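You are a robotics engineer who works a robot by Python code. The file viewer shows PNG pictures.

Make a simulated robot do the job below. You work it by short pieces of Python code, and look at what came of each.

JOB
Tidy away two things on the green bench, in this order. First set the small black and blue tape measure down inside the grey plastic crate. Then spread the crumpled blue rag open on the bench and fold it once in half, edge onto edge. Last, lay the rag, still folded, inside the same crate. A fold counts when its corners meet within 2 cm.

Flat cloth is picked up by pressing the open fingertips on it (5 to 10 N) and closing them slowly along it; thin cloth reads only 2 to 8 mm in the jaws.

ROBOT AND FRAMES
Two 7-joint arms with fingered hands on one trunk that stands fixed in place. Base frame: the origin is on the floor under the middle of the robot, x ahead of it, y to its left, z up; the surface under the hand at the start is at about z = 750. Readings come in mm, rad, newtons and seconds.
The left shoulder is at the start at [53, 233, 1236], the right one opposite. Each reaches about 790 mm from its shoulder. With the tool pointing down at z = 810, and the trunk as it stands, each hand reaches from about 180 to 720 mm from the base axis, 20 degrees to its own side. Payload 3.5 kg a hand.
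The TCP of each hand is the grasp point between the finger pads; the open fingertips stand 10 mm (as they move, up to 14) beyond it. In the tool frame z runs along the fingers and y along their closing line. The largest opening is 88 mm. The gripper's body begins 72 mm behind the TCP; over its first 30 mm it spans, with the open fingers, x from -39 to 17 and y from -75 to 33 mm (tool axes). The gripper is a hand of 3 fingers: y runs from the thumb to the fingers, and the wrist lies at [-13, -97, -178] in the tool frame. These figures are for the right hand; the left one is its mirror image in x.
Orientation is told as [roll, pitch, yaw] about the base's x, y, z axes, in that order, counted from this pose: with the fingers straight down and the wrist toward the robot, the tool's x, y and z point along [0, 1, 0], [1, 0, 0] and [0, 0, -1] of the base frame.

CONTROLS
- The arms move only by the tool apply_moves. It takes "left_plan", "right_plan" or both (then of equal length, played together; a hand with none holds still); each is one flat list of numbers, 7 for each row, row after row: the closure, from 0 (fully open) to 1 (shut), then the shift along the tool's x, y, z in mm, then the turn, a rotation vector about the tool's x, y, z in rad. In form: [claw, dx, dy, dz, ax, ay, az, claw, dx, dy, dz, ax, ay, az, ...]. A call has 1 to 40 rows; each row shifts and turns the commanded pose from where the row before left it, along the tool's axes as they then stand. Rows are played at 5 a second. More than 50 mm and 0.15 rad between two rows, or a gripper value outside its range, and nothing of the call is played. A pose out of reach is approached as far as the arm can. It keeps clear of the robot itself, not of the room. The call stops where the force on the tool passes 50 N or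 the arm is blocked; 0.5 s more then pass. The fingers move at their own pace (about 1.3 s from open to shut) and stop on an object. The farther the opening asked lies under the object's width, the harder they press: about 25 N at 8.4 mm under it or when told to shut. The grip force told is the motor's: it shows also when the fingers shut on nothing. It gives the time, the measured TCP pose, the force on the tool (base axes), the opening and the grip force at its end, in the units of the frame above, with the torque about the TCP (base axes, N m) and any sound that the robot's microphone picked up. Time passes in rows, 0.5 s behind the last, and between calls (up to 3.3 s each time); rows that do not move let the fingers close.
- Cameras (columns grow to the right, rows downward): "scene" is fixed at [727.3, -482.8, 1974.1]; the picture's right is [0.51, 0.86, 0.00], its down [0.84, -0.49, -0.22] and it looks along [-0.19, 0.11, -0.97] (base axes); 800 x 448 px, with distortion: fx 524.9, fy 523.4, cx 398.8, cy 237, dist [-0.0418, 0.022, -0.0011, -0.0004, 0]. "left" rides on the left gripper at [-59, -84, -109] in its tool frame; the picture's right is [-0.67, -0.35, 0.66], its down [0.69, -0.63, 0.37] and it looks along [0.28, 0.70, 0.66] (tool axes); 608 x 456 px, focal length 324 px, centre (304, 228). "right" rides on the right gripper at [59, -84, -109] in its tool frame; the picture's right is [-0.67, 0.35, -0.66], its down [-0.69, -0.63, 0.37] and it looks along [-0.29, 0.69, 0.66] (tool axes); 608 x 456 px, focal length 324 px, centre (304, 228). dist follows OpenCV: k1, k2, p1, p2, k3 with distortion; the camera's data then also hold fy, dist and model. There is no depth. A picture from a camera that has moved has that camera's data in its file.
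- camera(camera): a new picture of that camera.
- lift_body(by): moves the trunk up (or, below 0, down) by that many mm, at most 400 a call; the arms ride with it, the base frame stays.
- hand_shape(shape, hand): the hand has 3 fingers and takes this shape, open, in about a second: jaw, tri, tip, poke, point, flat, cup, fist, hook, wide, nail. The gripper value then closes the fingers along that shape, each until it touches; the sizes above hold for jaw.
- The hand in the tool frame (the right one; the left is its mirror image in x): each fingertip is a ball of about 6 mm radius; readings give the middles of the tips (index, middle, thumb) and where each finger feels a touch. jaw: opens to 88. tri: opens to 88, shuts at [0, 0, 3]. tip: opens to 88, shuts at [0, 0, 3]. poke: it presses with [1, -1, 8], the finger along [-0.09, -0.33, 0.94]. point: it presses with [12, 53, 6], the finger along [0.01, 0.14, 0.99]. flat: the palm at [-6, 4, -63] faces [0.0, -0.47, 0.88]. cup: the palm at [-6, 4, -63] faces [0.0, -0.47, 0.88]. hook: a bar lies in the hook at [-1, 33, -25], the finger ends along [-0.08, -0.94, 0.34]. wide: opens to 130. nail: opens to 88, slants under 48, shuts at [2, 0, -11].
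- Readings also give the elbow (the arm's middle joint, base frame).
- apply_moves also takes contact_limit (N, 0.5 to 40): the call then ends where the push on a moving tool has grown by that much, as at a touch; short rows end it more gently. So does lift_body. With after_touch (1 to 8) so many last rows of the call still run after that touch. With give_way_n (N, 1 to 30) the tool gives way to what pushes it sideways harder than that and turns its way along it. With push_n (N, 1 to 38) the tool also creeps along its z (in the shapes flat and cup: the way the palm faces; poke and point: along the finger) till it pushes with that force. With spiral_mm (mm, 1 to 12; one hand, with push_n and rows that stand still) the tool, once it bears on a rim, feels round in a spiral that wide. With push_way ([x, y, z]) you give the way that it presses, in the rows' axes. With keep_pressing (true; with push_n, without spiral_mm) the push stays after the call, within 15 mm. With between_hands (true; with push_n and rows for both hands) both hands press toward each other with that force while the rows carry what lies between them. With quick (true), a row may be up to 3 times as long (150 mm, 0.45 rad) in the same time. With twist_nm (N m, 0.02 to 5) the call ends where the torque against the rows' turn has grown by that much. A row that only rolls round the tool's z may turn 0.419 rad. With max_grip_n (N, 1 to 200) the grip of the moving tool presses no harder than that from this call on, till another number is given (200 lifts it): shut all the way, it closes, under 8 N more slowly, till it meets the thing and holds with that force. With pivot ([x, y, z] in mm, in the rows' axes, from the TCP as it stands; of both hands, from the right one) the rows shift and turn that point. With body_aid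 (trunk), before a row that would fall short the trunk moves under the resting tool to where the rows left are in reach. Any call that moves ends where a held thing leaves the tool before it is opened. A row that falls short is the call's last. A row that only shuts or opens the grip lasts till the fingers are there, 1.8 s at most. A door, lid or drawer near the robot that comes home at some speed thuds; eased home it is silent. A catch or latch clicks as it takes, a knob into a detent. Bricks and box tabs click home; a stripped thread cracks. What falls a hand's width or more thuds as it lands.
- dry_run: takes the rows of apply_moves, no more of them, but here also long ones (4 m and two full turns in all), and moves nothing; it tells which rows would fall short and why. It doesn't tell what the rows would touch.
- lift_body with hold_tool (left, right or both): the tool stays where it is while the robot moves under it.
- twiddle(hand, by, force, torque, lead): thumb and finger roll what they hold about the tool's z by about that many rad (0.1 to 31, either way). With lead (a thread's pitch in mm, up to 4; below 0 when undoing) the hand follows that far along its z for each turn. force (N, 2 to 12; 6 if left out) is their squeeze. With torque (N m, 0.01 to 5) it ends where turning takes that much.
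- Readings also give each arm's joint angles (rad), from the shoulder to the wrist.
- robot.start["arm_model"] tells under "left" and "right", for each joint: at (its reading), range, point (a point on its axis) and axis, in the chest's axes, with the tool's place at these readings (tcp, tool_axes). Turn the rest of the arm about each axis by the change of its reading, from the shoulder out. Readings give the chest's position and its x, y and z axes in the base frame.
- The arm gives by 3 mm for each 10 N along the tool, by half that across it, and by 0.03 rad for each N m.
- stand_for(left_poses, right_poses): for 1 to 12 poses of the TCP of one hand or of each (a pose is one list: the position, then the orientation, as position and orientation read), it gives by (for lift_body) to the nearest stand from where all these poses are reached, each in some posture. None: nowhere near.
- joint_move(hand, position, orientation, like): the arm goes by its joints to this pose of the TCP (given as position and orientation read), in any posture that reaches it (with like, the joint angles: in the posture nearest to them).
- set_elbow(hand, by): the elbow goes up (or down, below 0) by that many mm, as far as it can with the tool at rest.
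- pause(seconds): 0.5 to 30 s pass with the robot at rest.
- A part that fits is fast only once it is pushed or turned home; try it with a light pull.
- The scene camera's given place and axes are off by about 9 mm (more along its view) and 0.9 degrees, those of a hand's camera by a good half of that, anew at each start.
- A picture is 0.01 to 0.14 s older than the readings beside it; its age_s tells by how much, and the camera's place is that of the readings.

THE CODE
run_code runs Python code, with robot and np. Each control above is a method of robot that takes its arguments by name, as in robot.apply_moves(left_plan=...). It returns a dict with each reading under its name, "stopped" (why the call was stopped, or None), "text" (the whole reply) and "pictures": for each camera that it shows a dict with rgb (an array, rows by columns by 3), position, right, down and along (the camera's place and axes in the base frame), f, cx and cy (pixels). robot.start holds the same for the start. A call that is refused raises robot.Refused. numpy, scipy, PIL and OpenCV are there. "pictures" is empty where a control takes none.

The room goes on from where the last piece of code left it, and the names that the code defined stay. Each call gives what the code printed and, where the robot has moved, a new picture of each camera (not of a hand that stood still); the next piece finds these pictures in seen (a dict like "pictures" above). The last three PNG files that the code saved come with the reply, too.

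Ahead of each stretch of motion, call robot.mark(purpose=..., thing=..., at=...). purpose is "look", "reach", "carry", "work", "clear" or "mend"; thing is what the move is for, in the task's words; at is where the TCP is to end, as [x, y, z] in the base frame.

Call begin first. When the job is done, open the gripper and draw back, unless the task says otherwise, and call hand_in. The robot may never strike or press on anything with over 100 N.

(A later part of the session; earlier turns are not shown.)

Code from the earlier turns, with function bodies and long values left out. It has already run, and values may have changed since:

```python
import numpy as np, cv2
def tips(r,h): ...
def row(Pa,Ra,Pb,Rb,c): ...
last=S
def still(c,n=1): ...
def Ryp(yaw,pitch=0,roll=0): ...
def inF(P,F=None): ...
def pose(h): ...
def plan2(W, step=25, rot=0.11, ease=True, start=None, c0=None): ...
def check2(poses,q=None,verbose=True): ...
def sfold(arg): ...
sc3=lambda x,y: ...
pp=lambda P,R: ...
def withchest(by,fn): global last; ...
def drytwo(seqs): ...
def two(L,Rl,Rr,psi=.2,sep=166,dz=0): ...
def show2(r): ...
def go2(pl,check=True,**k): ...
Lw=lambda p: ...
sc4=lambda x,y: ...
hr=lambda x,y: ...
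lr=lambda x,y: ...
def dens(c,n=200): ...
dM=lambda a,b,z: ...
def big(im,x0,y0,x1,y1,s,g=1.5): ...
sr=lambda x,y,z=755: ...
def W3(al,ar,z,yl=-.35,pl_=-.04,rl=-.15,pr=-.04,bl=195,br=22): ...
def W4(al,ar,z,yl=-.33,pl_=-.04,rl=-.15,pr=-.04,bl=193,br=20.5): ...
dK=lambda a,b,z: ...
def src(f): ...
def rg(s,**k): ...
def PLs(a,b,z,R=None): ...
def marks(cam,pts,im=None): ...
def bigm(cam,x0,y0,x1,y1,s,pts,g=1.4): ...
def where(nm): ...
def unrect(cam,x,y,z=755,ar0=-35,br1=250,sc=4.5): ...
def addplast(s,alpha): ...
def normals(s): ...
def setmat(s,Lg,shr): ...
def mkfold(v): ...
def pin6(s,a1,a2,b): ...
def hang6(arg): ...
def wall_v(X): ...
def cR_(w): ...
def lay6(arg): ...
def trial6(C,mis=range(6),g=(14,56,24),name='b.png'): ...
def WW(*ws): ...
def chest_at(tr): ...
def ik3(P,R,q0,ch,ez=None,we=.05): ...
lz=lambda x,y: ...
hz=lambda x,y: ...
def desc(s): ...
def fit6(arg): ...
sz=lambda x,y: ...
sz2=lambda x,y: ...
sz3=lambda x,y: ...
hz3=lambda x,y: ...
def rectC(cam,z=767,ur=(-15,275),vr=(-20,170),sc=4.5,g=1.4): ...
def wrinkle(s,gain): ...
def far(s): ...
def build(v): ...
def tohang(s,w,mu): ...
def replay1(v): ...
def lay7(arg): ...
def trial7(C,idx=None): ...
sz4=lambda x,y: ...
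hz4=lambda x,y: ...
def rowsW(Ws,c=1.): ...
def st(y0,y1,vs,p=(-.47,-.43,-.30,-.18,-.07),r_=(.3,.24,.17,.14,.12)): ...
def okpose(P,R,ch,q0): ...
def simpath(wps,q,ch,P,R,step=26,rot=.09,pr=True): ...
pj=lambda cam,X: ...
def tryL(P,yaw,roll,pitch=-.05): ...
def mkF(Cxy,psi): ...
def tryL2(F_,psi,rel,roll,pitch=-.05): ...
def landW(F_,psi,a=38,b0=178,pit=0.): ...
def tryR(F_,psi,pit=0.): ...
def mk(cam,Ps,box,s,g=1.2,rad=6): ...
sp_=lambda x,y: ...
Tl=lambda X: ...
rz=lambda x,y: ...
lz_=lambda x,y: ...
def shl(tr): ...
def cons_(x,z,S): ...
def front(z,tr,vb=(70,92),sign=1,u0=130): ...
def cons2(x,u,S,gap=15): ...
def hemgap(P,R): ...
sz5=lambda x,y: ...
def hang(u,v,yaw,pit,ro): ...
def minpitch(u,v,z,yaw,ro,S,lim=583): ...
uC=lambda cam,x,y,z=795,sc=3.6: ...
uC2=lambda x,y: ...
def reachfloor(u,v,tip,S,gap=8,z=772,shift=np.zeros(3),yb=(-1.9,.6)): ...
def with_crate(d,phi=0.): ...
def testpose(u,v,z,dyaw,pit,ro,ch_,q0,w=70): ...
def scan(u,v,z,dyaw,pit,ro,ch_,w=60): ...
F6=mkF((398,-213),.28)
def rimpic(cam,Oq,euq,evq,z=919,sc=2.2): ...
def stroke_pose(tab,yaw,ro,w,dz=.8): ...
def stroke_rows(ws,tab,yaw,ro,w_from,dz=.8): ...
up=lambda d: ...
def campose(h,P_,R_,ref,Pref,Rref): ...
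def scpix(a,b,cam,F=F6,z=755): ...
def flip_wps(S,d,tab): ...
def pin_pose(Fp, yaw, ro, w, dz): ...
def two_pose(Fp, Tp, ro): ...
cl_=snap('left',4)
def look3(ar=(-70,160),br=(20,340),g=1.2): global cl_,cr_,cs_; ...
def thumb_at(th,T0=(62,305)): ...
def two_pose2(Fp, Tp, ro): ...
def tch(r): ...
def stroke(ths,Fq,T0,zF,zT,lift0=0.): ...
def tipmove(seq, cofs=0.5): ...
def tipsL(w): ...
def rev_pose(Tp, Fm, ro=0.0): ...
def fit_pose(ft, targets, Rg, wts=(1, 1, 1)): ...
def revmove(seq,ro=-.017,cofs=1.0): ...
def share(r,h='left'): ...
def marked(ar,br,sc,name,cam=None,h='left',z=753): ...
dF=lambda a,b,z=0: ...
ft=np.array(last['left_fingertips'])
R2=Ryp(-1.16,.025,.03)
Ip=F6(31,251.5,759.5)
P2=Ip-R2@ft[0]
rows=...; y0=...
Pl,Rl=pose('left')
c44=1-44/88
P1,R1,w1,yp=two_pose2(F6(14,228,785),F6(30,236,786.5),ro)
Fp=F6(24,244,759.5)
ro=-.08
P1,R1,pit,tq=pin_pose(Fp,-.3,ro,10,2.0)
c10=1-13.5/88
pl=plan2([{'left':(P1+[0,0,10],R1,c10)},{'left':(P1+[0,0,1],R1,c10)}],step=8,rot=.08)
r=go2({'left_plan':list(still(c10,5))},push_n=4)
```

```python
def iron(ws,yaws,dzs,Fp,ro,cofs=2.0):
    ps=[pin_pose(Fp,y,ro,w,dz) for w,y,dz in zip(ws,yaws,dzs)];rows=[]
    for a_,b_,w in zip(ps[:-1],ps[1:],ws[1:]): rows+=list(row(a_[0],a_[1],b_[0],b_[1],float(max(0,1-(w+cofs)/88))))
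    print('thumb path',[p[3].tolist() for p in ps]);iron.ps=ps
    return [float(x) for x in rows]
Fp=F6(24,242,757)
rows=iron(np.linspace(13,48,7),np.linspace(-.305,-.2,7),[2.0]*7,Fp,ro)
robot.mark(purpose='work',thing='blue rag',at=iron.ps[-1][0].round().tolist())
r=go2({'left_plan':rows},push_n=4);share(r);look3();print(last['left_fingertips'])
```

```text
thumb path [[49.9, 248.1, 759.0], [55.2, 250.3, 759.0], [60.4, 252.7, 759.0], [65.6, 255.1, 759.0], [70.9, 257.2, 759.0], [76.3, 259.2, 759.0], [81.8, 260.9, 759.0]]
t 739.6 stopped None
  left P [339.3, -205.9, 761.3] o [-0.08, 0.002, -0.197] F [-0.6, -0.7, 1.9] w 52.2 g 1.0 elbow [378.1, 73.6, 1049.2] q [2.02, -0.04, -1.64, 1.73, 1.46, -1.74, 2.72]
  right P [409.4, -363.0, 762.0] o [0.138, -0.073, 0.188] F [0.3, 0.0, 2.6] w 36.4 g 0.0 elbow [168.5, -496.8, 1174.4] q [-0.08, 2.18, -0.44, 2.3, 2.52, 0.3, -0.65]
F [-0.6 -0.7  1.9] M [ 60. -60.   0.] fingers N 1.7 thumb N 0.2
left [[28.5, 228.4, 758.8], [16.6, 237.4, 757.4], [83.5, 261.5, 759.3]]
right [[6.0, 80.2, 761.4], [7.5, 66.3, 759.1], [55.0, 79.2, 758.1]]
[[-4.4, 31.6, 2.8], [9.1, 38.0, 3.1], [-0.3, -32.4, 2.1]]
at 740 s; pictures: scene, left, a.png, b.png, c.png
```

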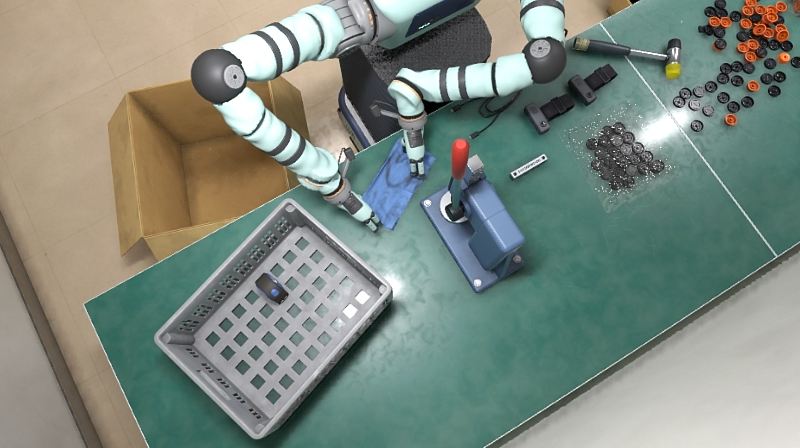

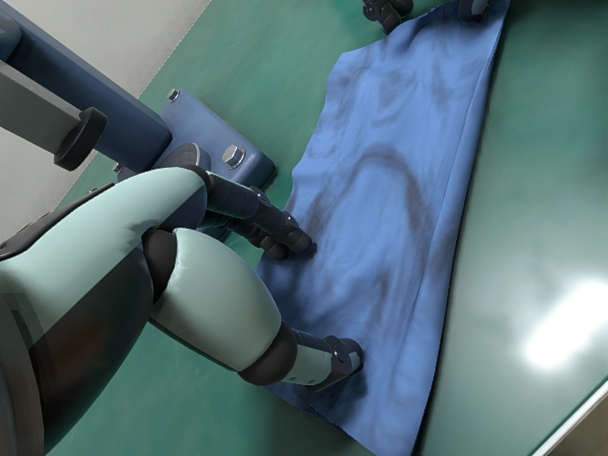

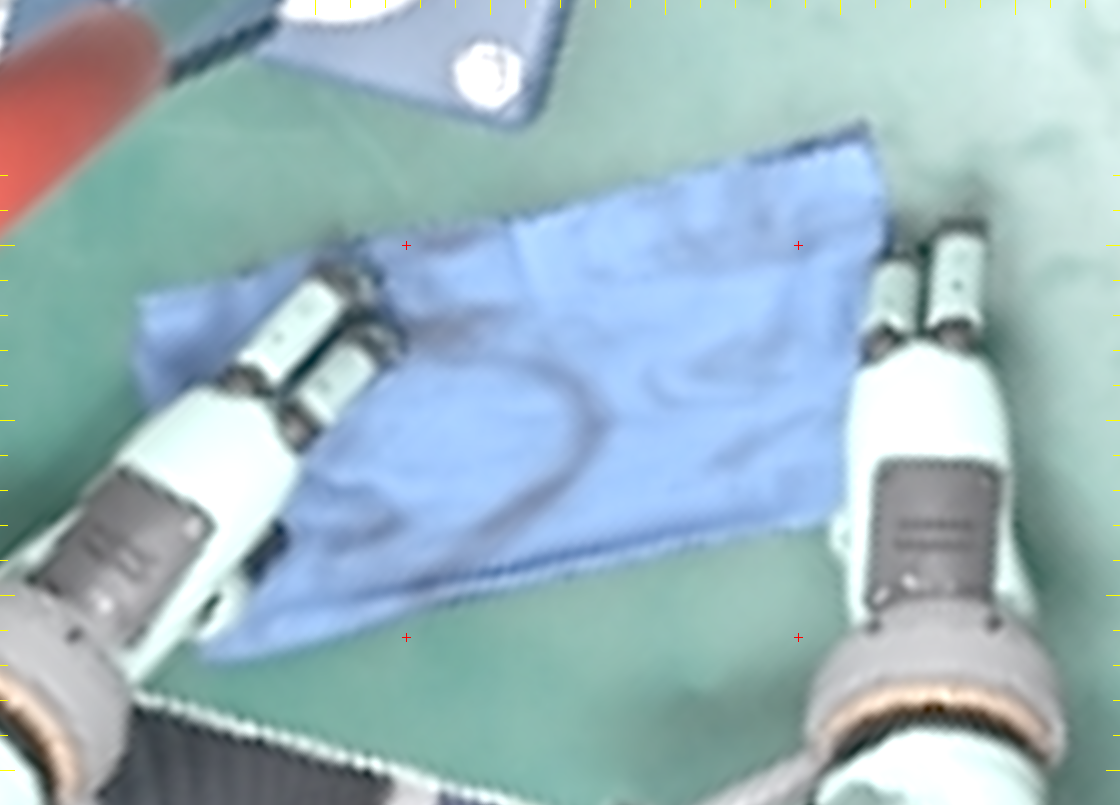

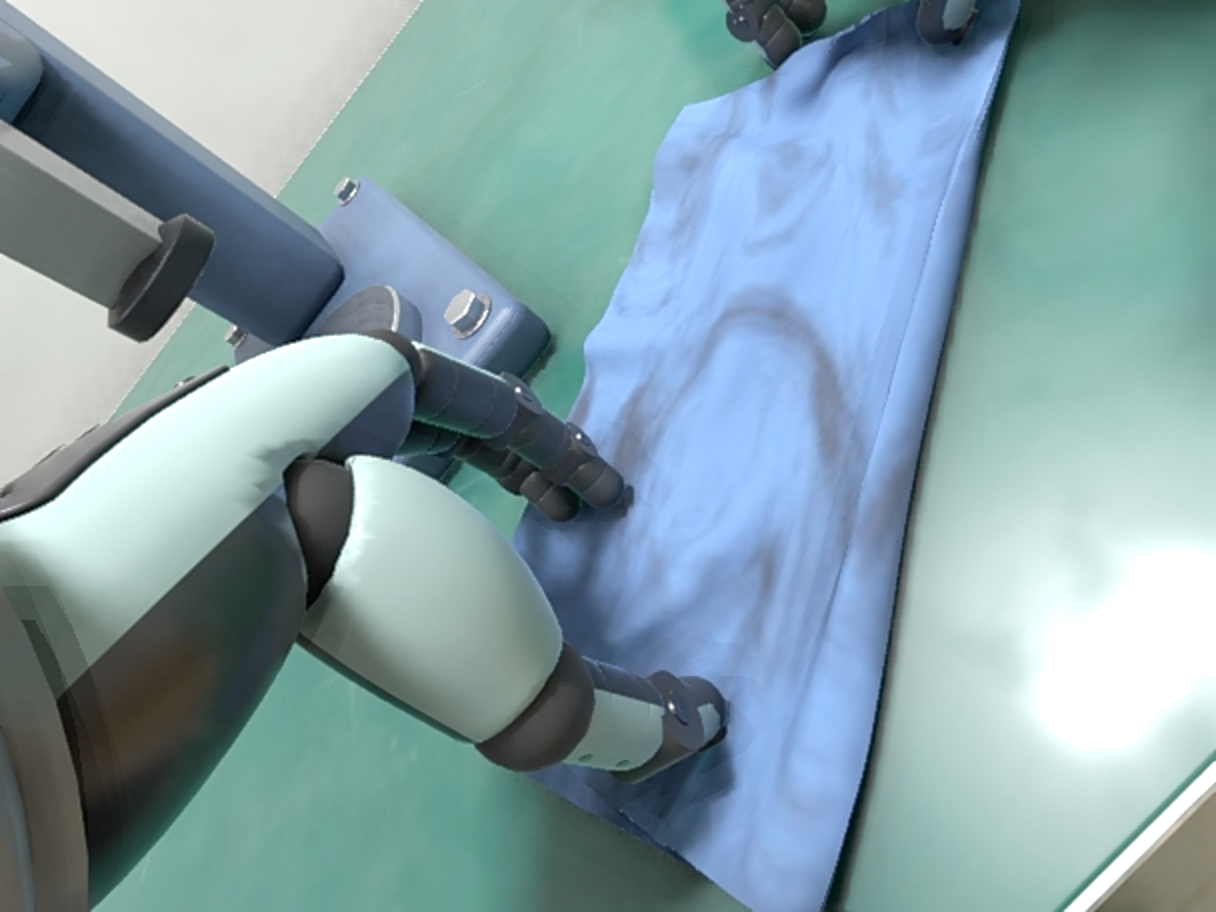

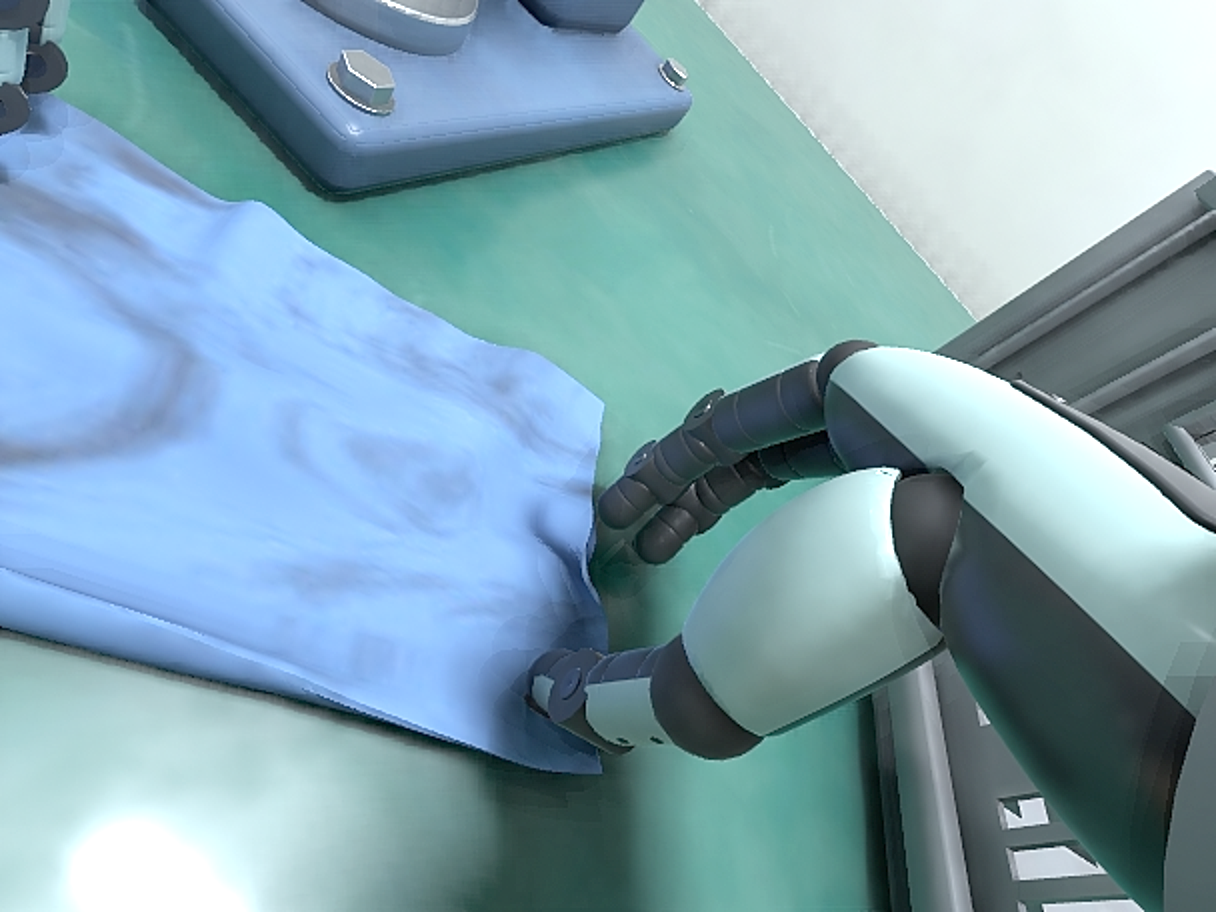

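```python
Pl,Rl=pose('left');c54=1-54/88
P1=F6(45,285,815);R1=Ryp(-.6,0,-.1)
pl=plan2([{'left':(Pl+[0,0,12],Rl,c54)},{'left':(P1,R1,1-40/88)}],step=14,rot=.11,c0={'left':c54});check2(plan2.poses)
robot.mark(purpose='work',thing='blue rag',at=P1.round().tolist())
r=go2(pl);look3();marked((-40,130),(170,330),5.5,'c.png')
```

```text
ik,Lpress,Robst,LR [(0, 53, 36, 67), (0, 55, 36, 76), (0, 60, 36, 93), (0, 66, 36, 112), (0, 69, 36, 115), (0, 71, 36, 118)] 
 elbows {'left': [411.0, 154.0, 1067.0], 'right': [169.0, -495.0, 1175.0]} {'left': [1.97, 0.25, -1.53, 2.03, 1.3, -1.53, 2.26], 'right': [-0.08, 2.18, -0.44, 2.3, 2.52, 0.3, -0.65]}
t 741.3 stopped None
  left P [338.4, -165.5, 814.4] o [-0.102, 0.004, -0.6] F [0.7, 0.0, 0.6] w 40.8 g 0.0 elbow [414.4, 157.7, 1060.1] q [1.95, 0.25, -1.51, 2.04, 1.31, -1.58, 2.26]
  right P [409.3, -362.5, 763.0] o [0.14, -0.072, 0.188] F [-0.2, -0.4, 3.9] w 34.6 g 0.0 elbow [168.9, -491.1, 1174.7] q [-0.07, 2.18, -0.44, 2.3, 2.52, 0.3, -0.65]
left [[32.0, 262.3, 812.2], [20.7, 270.9, 810.5], [62.1, 306.4, 811.6]]
right [[5.9, 80.7, 762.4], [7.4, 66.8, 760.0], [54.6, 80.0, 758.0]]
at 741 s; pictures: scene, left, a.png, b.png, c.png
```

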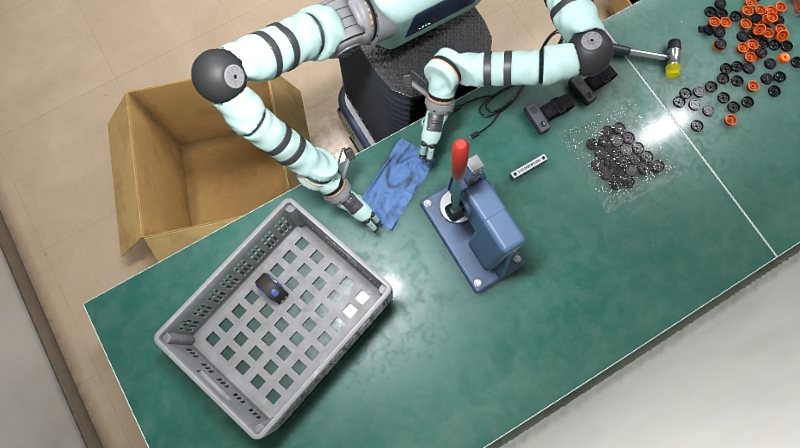

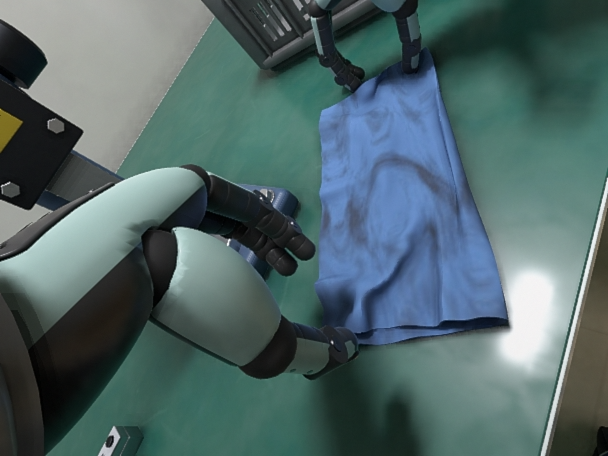

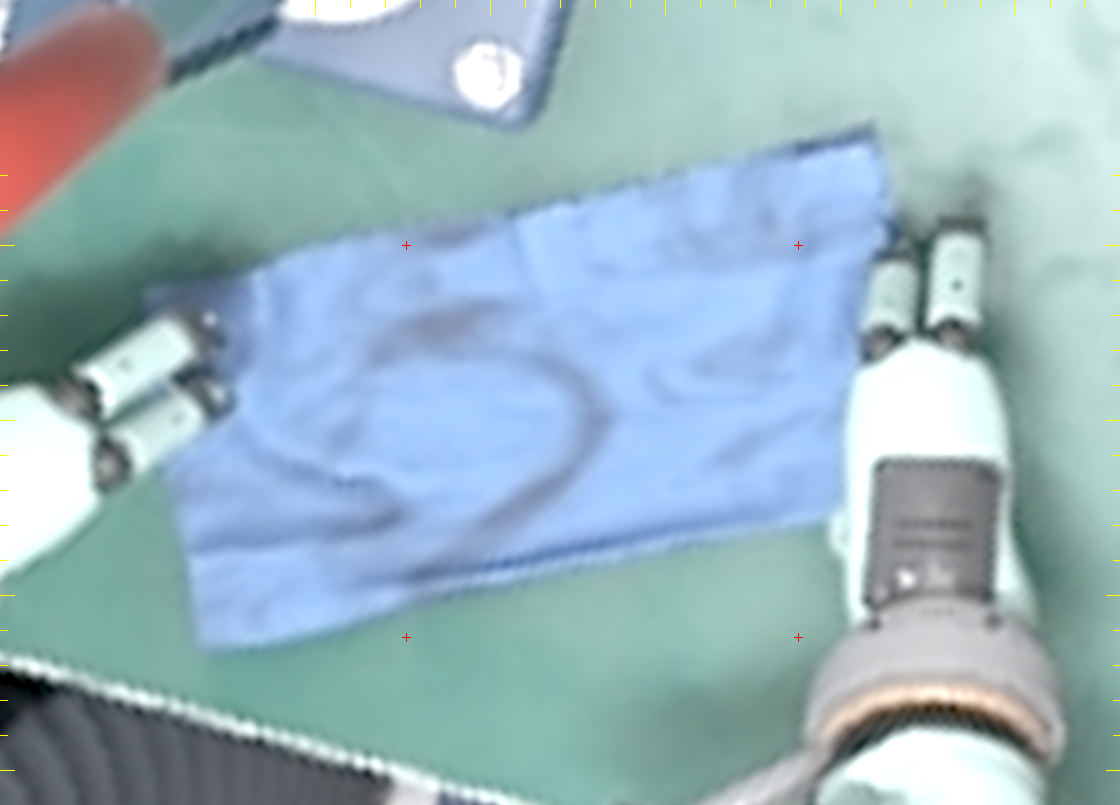

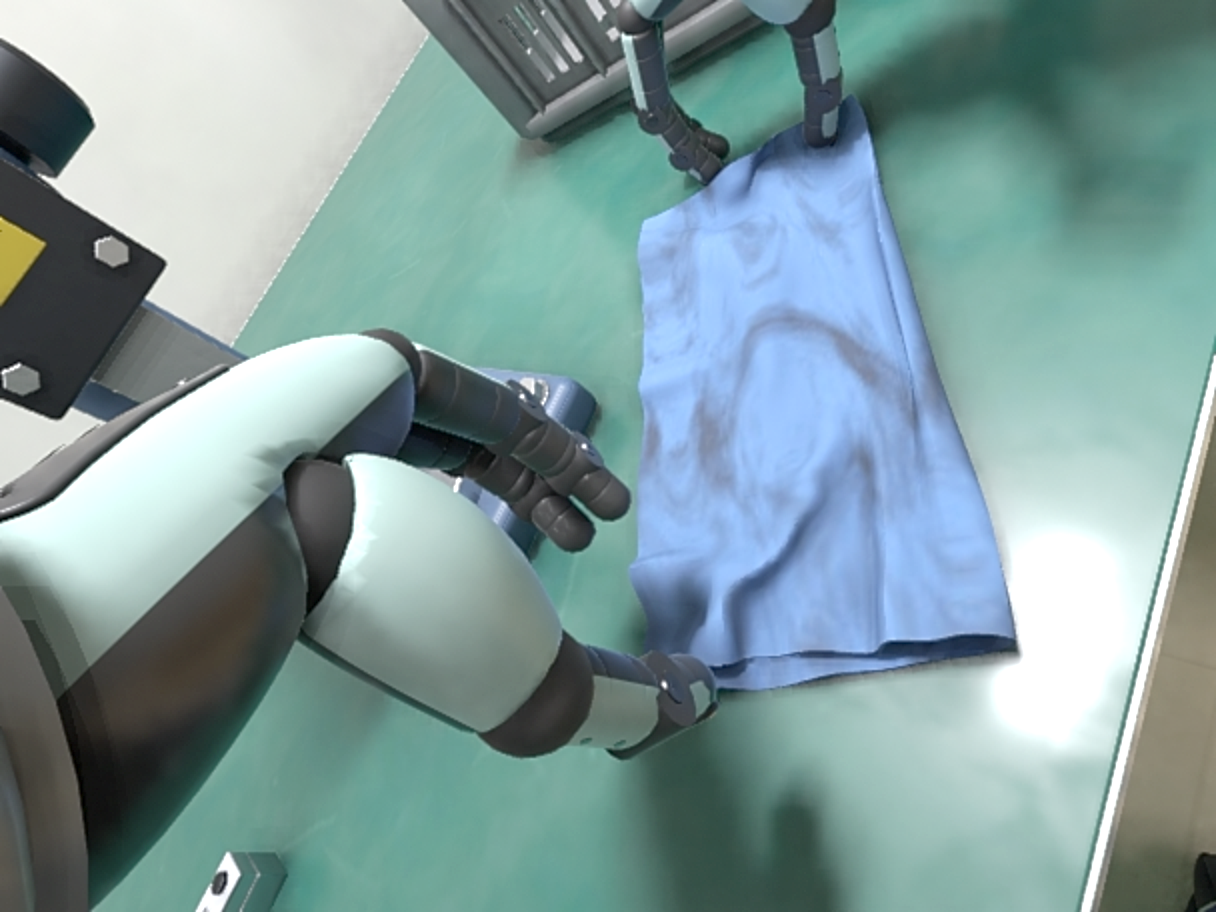

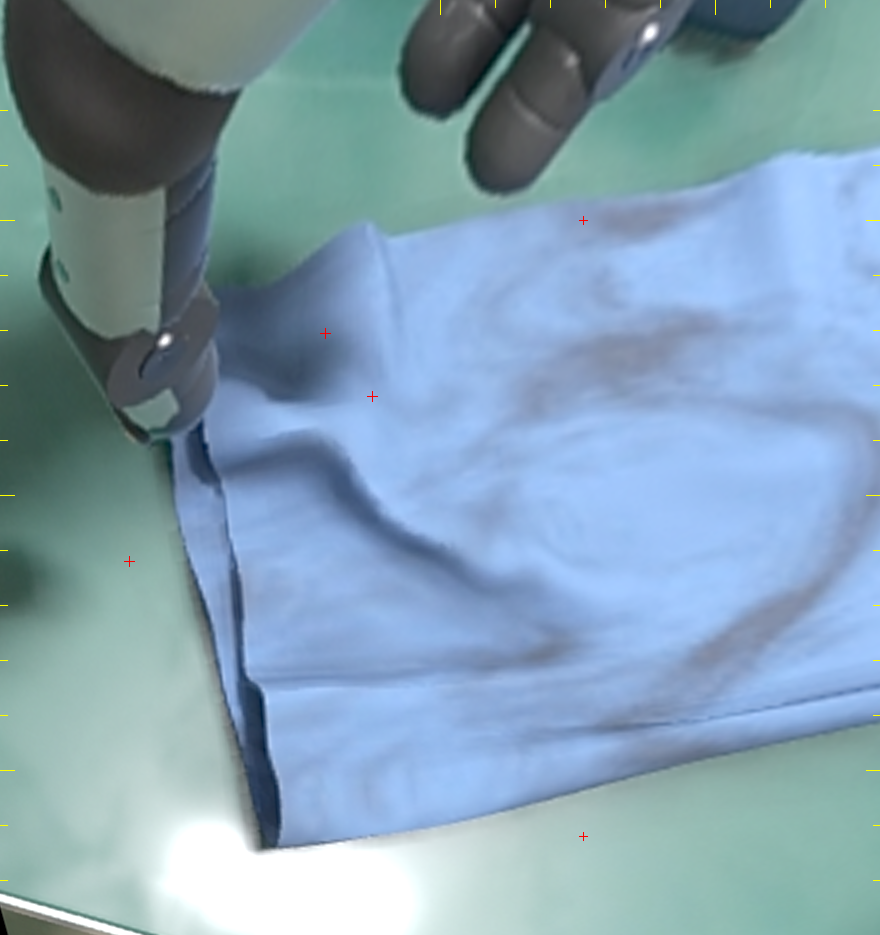

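```python
P1=F6(39,274,783);R1=Ryp(-.25,-.02,-.05);cO=1-30/88
c25=1-24/88
pl=plan2([{'left':(P1+[0,0,10],R1,c25)},{'left':(P1,R1,c25)}],step=10,rot=.1,c0={'left':1-34/88});check2(plan2.poses)
rows=np.array(pl['left_plan']).reshape(-1,7);rows[-1,0]=cO;rows[-3:-1,0]=c25
robot.mark(purpose='reach',thing='blue rag',at=P1.round().tolist())
r=go2({'left_plan':[float(x) for x in rows.ravel()]});cl0=cl_;look3();marked((-20,130),(200,330),6.5,'c.png')
```

```text
ik,Lpress,Robst,LR [(0, 67, 37, 118), (0, 62, 37, 117), (0, 58, 37, 115), (0, 56, 37, 101), (0, 52, 37, 96), (0, 50, 37, 95)] 
 elbows {'left': [391.0, 101.0, 1061.0], 'right': [169.0, -494.0, 1175.0]} {'left': [2.02, 0.06, -1.62, 1.86, 1.46, -1.78, 2.68], 'right': [-0.07, 2.18, -0.44, 2.3, 2.52, 0.3, -0.65]}
t 743.0 stopped None
  left P [347.2, -177.3, 783.1] o [-0.053, -0.026, -0.245] F [0.1, -0.8, 0.2] w 28.5 g 0.1 elbow [390.5, 100.8, 1061.7] q [2.03, 0.06, -1.61, 1.87, 1.47, -1.8, 2.71]
  right P [409.2, -362.6, 762.9] o [0.14, -0.072, 0.188] F [0.1, -0.3, 3.4] w 34.7 g 0.0 elbow [168.9, -491.1, 1174.7] q [-0.07, 2.18, -0.44, 2.3, 2.52, 0.3, -0.65]
left [[23.5, 256.9, 780.9], [16.0, 269.6, 780.3], [56.7, 283.0, 778.5]]
right [[6.0, 80.7, 762.3], [7.6, 66.7, 759.9], [54.7, 79.9, 757.9]]
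at 743 s; pictures: scene, left, a.png, b.png, c.png
```

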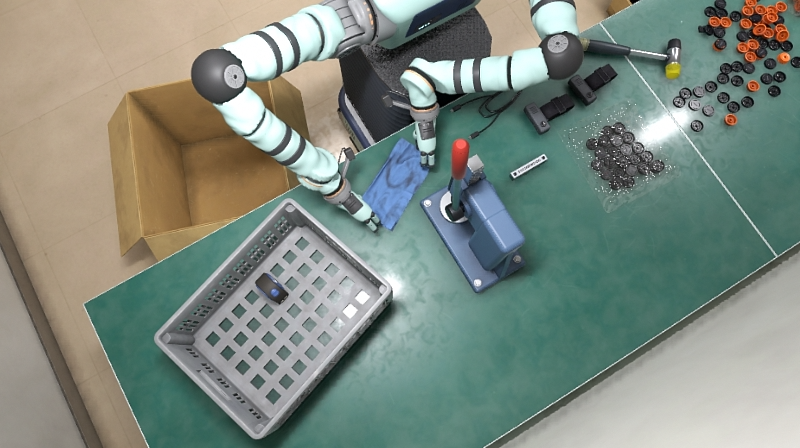

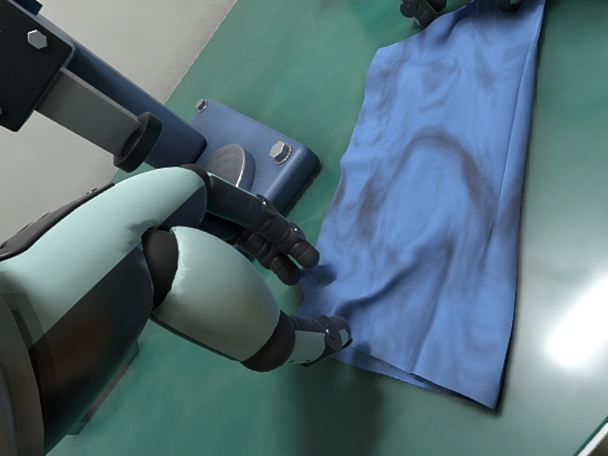

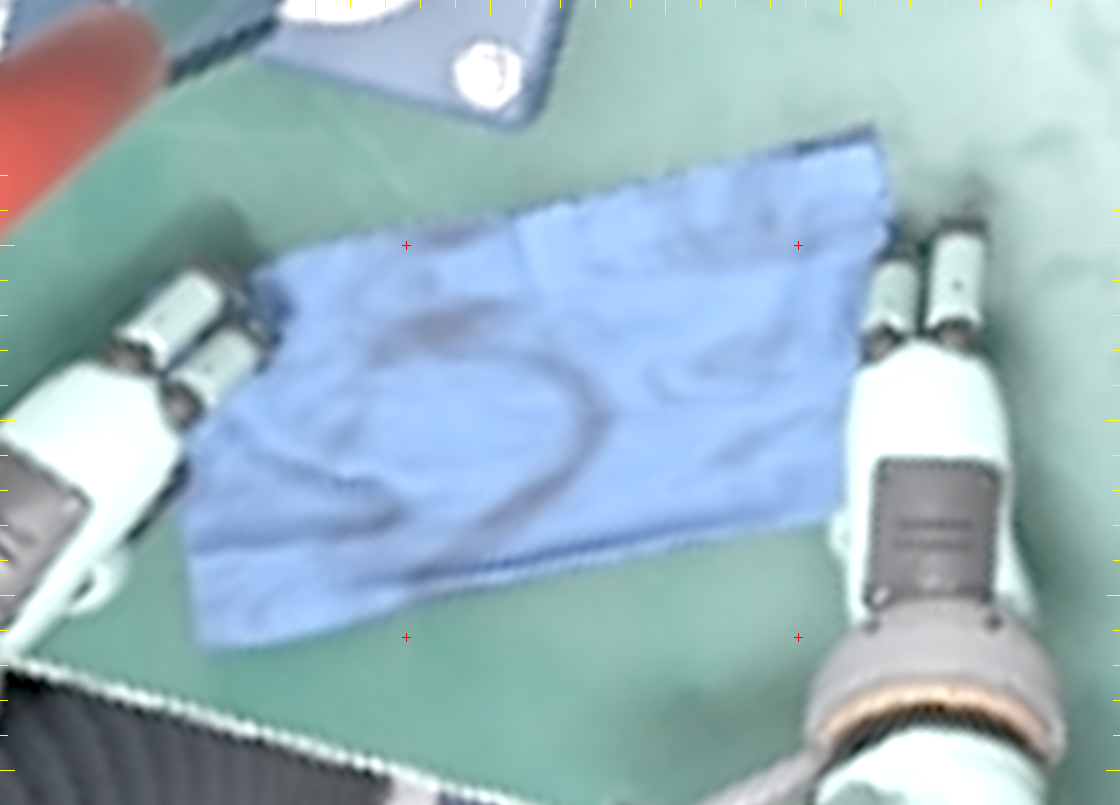

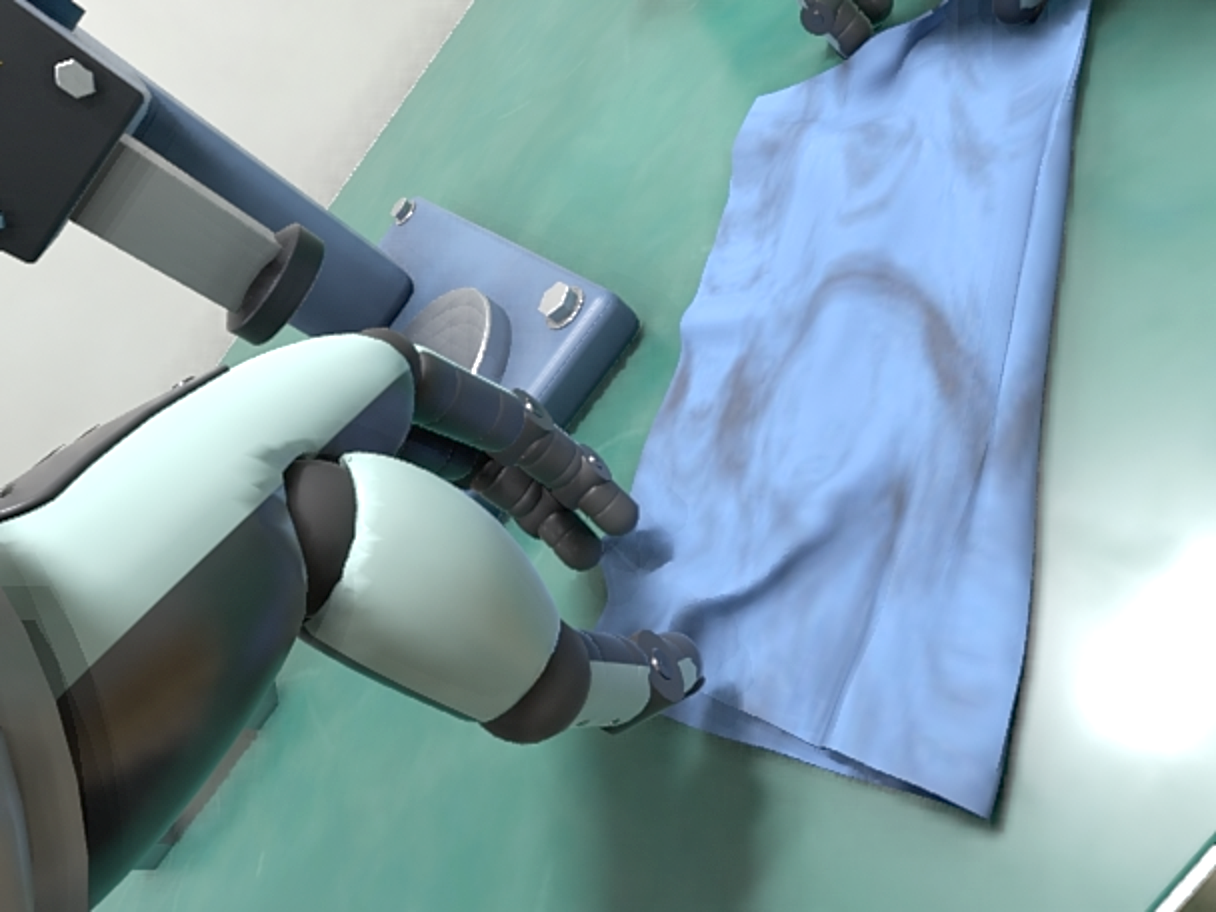

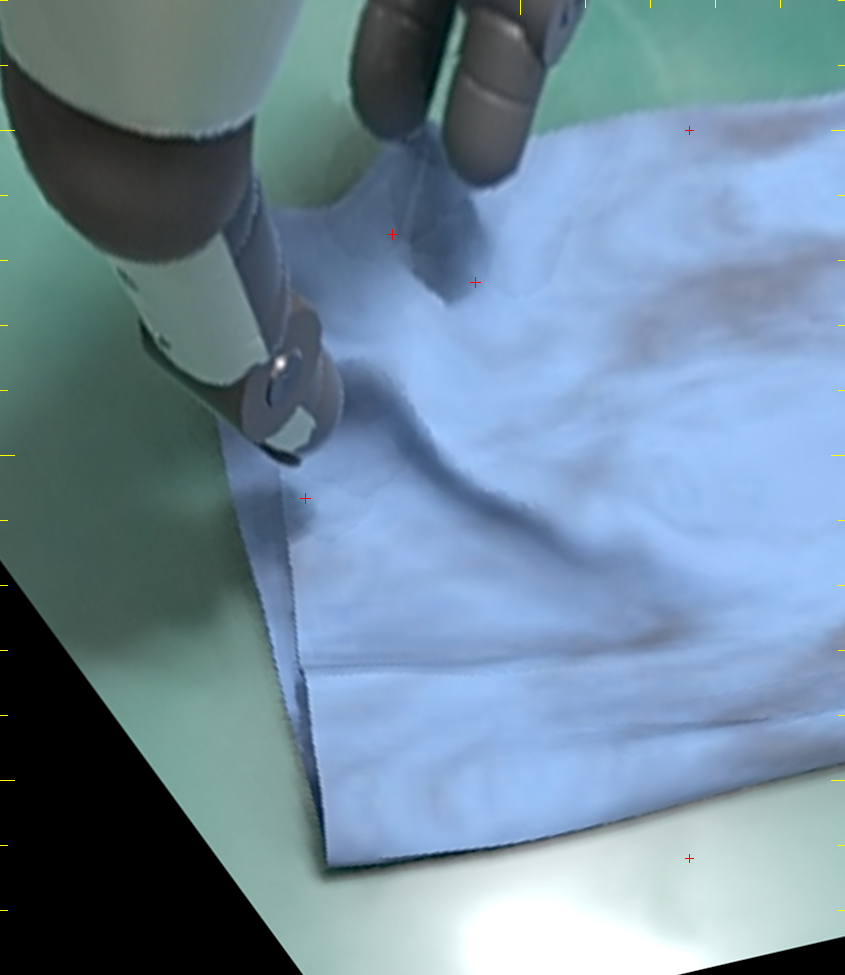

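```python
Pl,Rl=pose('left');ft=np.array(last['left_fingertips']);print(ft)
R2=Ryp(-.245,.02,-.05);P2=F6(40.5,272.5,761.6);print([inF(P2+R2@t,F6).tolist() for t in ft])
pl=plan2([{'left':(P2,R2,cO)}],step=5,rot=.05)
robot.mark(purpose='work',thing='blue rag',at=P2.round().tolist())
r=go2({'left_plan':pl['left_plan']+list(still(cO,3))},push_n=1.5);share(r);print([inF(t,F6).tolist() for t in tips(last,'left')])
```

```text
[[ -5.5  21.1   3. ]
 [  9.3  21.2   2.9]
 [  0.5 -20.8   4. ]]
[[25.1, 257.1, 758.5], [17.6, 269.8, 757.8], [58.4, 283.2, 758.0]]
t 745.0 stopped None
  left P [344.4, -177.5, 761.3] o [-0.053, 0.022, -0.247] F [1.0, 0.0, 2.6] w 29.7 g 0.2 elbow [389.4, 103.1, 1044.6] q [1.97, 0.05, -1.63, 1.83, 1.44, -1.75, 2.66]
  right P [409.1, -362.5, 762.8] o [0.14, -0.072, 0.188] F [0.1, 0.2, 2.2] w 35.3 g 0.0 elbow [168.9, -491.1, 1174.7] q [-0.07, 2.18, -0.44, 2.3, 2.52, 0.3, -0.65]
F [1.  0.  2.6] M [ 30. -90.  40.] fingers N 3.0 thumb N -0.4
[[26.4, 257.5, 758.1], [19.7, 271.1, 757.8], [59.6, 283.7, 757.7]]
at 745 s; pictures: scene, left
```

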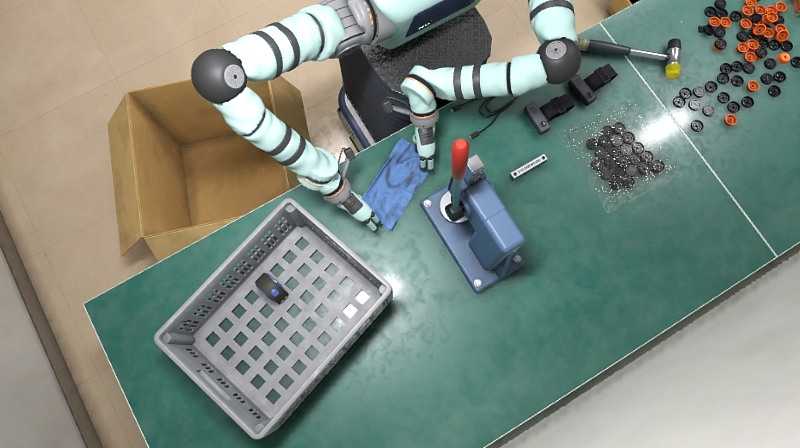

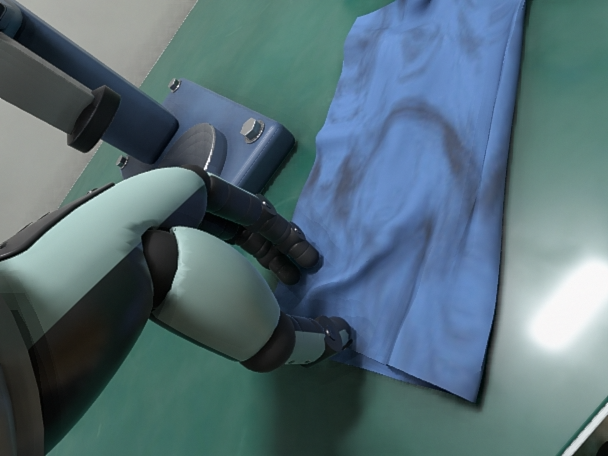

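```python
rows=[float(cO),0,0,-.8,0,0,0]
for c in np.linspace(cO,1,7)[1:]: rows+=[float(c),0,-.3,0,0,0,0]
rows+=list(still(1.,2))
r=go2({'left_plan':rows},max_grip_n=20);share(r);look3();marked((-20,130),(200,330),6.5,'c.png');print(last['left_fingertips'])
```

```text
t 747.6 stopped None
  left P [343.0, -177.1, 763.2] o [-0.053, 0.023, -0.247] F [-0.4, 0.3, -0.1] w 6.7 g 20.1 elbow [389.4, 103.1, 1044.6] q [1.98, 0.05, -1.63, 1.84, 1.44, -1.75, 2.66]
  right P [409.1, -362.6, 762.5] o [0.139, -0.072, 0.187] F [1.2, 0.3, 1.5] w 36.3 g 0.0 elbow [168.9, -491.1, 1174.7] q [-0.07, 2.18, -0.44, 2.3, 2.52, 0.3, -0.65]
F [-0.4  0.3 -0.1] M [ 20.  10. -10.] fingers N -0.3 thumb N 0.2
left [[36.6, 266.1, 760.3], [33.1, 279.9, 761.8], [45.3, 273.6, 763.4]]
right [[6.1, 80.7, 761.9], [7.7, 66.7, 759.5], [55.5, 79.3, 758.6]]
[[-3.2, 9.4, 2.9], [10.3, 5.4, 0.7], [-1.3, -2.0, -0.1]]
at 748 s; pictures: scene, left, a.png, b.png, c.png
```

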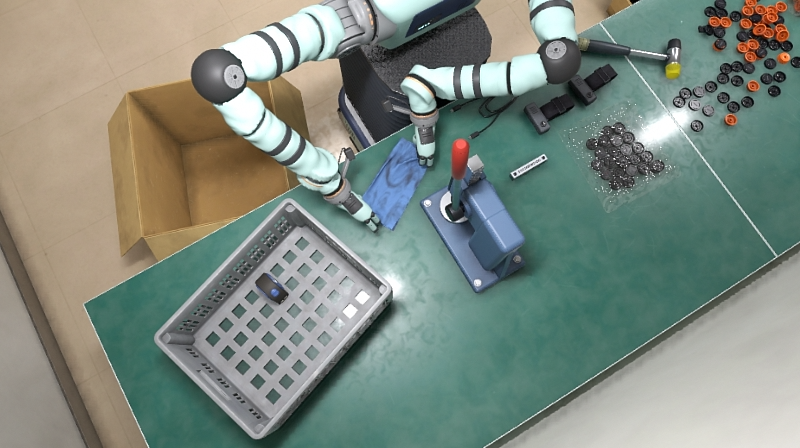

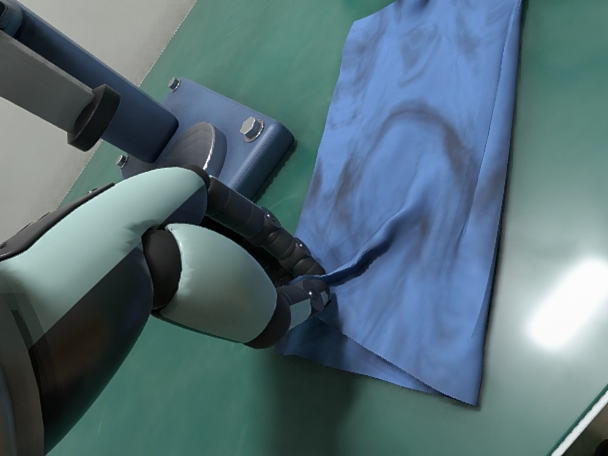

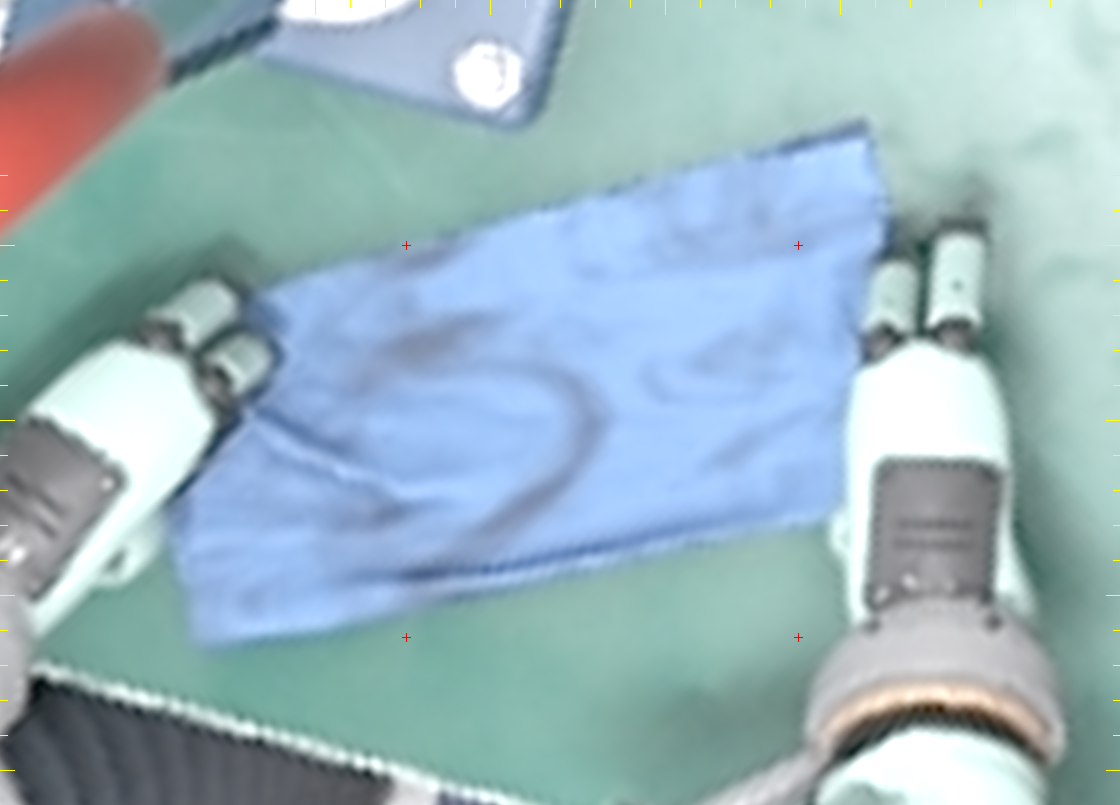

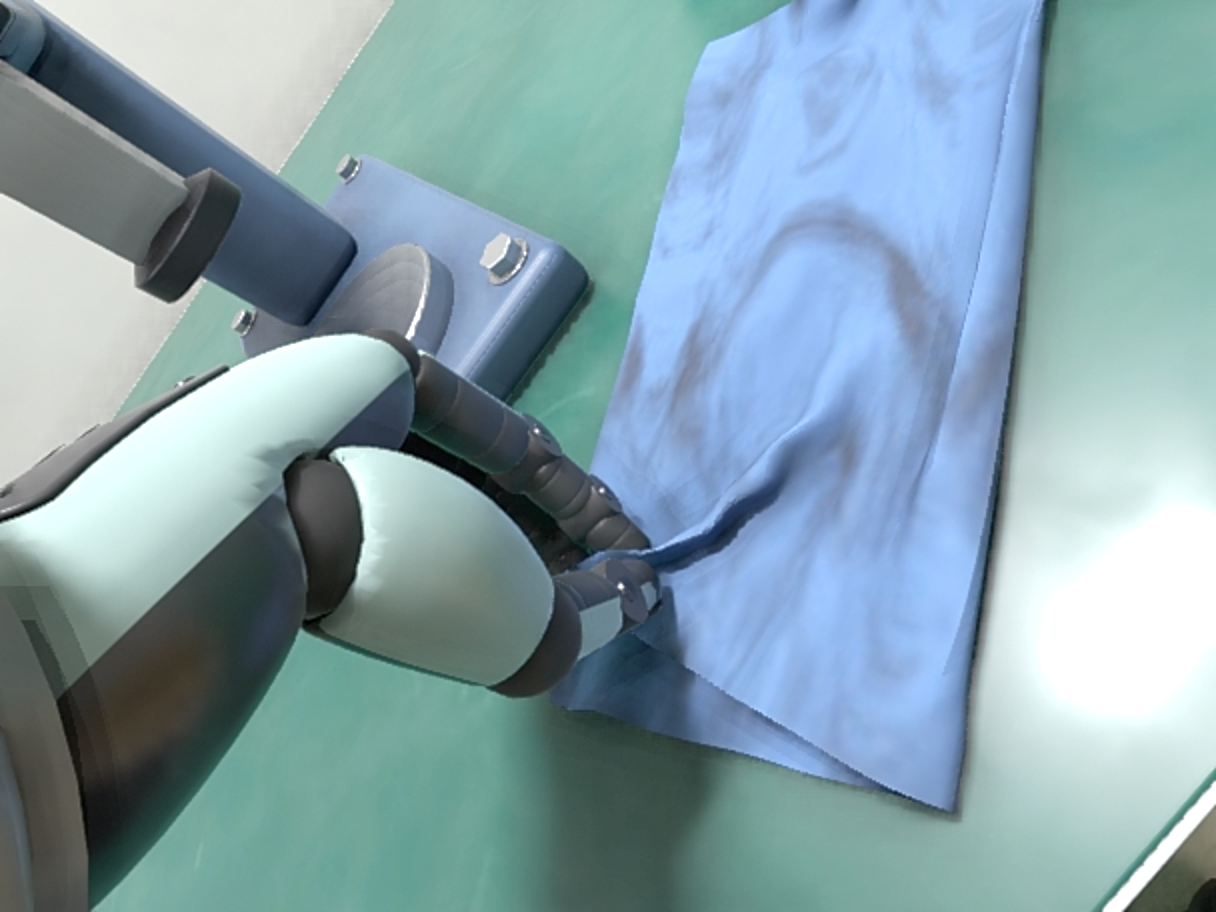

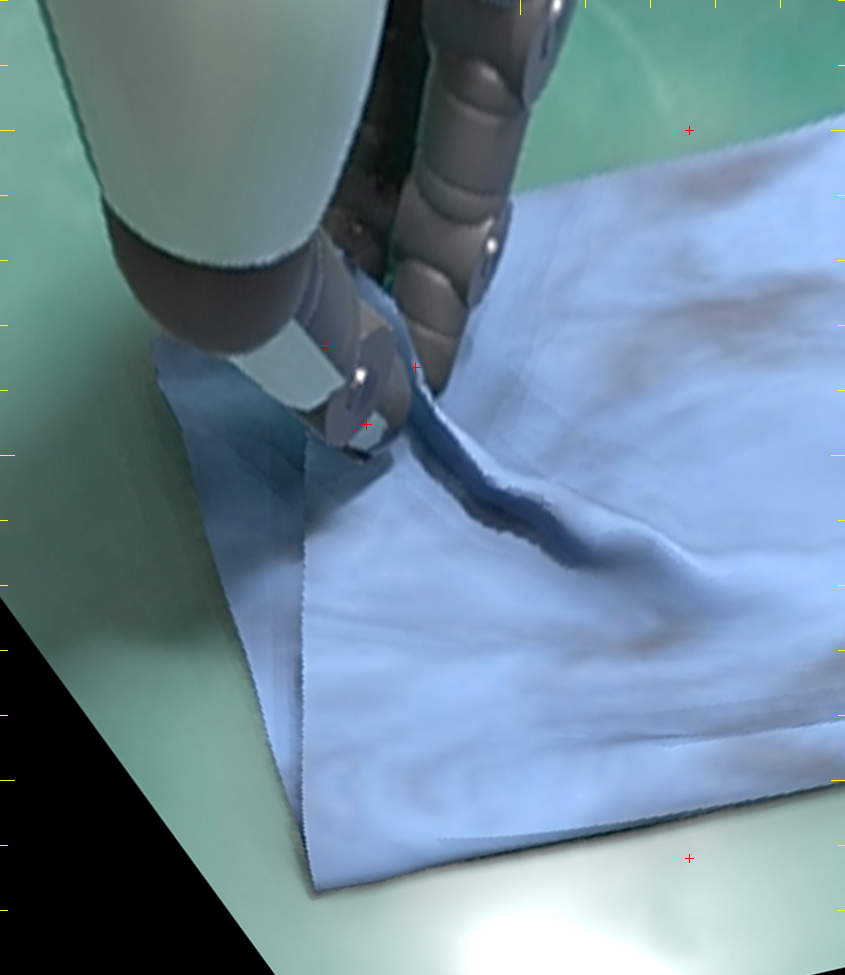

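```python
Pl,Rl=pose('left');Pa=Pl+dF(4,6,1);c16=1-14/88
pl=plan2([{'left':(Pa,Rl,1.)}],step=4,rot=.1,ease=False)
rows=pl['left_plan']+list(still(c16,2))
P1=F6(12,280,815);R1=Ryp(-1.15,0,-.1)
pl2=plan2([{'left':(Pa+[0,0,24],Rl,c16)},{'left':(P1,R1,1-30/88)}],step=12,rot=.13,start={'left':(Pa,Rl)},c0={'left':c16});check2(plan2.poses)
robot.mark(purpose='work',thing='blue rag',at=P1.round().tolist())
r=go2({'left_plan':rows+pl2['left_plan']});look3();marked((-20,130),(200,330),6.5,'c.png')
```

```text
ik,Lpress,Robst,LR [(0, 55, 36, 98), (0, 57, 36, 100), (0, 60, 36, 108), (0, 62, 36, 119), (0, 63, 36, 123), (0, 61, 36, 129), (0, 58, 36, 129), (0, 54, 36, 130), (0, 50, 36, 132), (0, 47, 36, 134)] 
 elbows {'left': [421.0, 215.0, 1038.0], 'right': [169.0, -495.0, 1174.0]} {'left': [1.83, 0.41, -1.45, 1.92, 1.33, -1.06, 1.26], 'right': [-0.07, 2.18, -0.44, 2.3, 2.52, 0.3, -0.65]}
t 751.5 stopped None
  left P [371.6, -163.8, 814.2] o [-0.101, 0.005, -1.148] F [0.2, -0.9, 0.2] w 27.9 g 0.0 elbow [423.1, 220.0, 1034.3] q [1.82, 0.42, -1.44, 1.93, 1.33, -1.09, 1.26]
  right P [409.4, -362.4, 762.7] o [0.139, -0.072, 0.187] F [-0.9, -0.4, 3.0] w 35.7 g 0.0 elbow [167.3, -494.7, 1176.2] q [-0.07, 2.18, -0.44, 2.3, 2.51, 0.3, -0.65]
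left [[13.8, 256.1, 811.0], [0.5, 259.2, 809.2], [15.1, 298.9, 811.0]]
right [[5.8, 80.8, 762.1], [7.3, 66.9, 759.7], [54.9, 80.0, 757.8]]
at 751 s; pictures: scene, left, a.png, b.png, c.png
```

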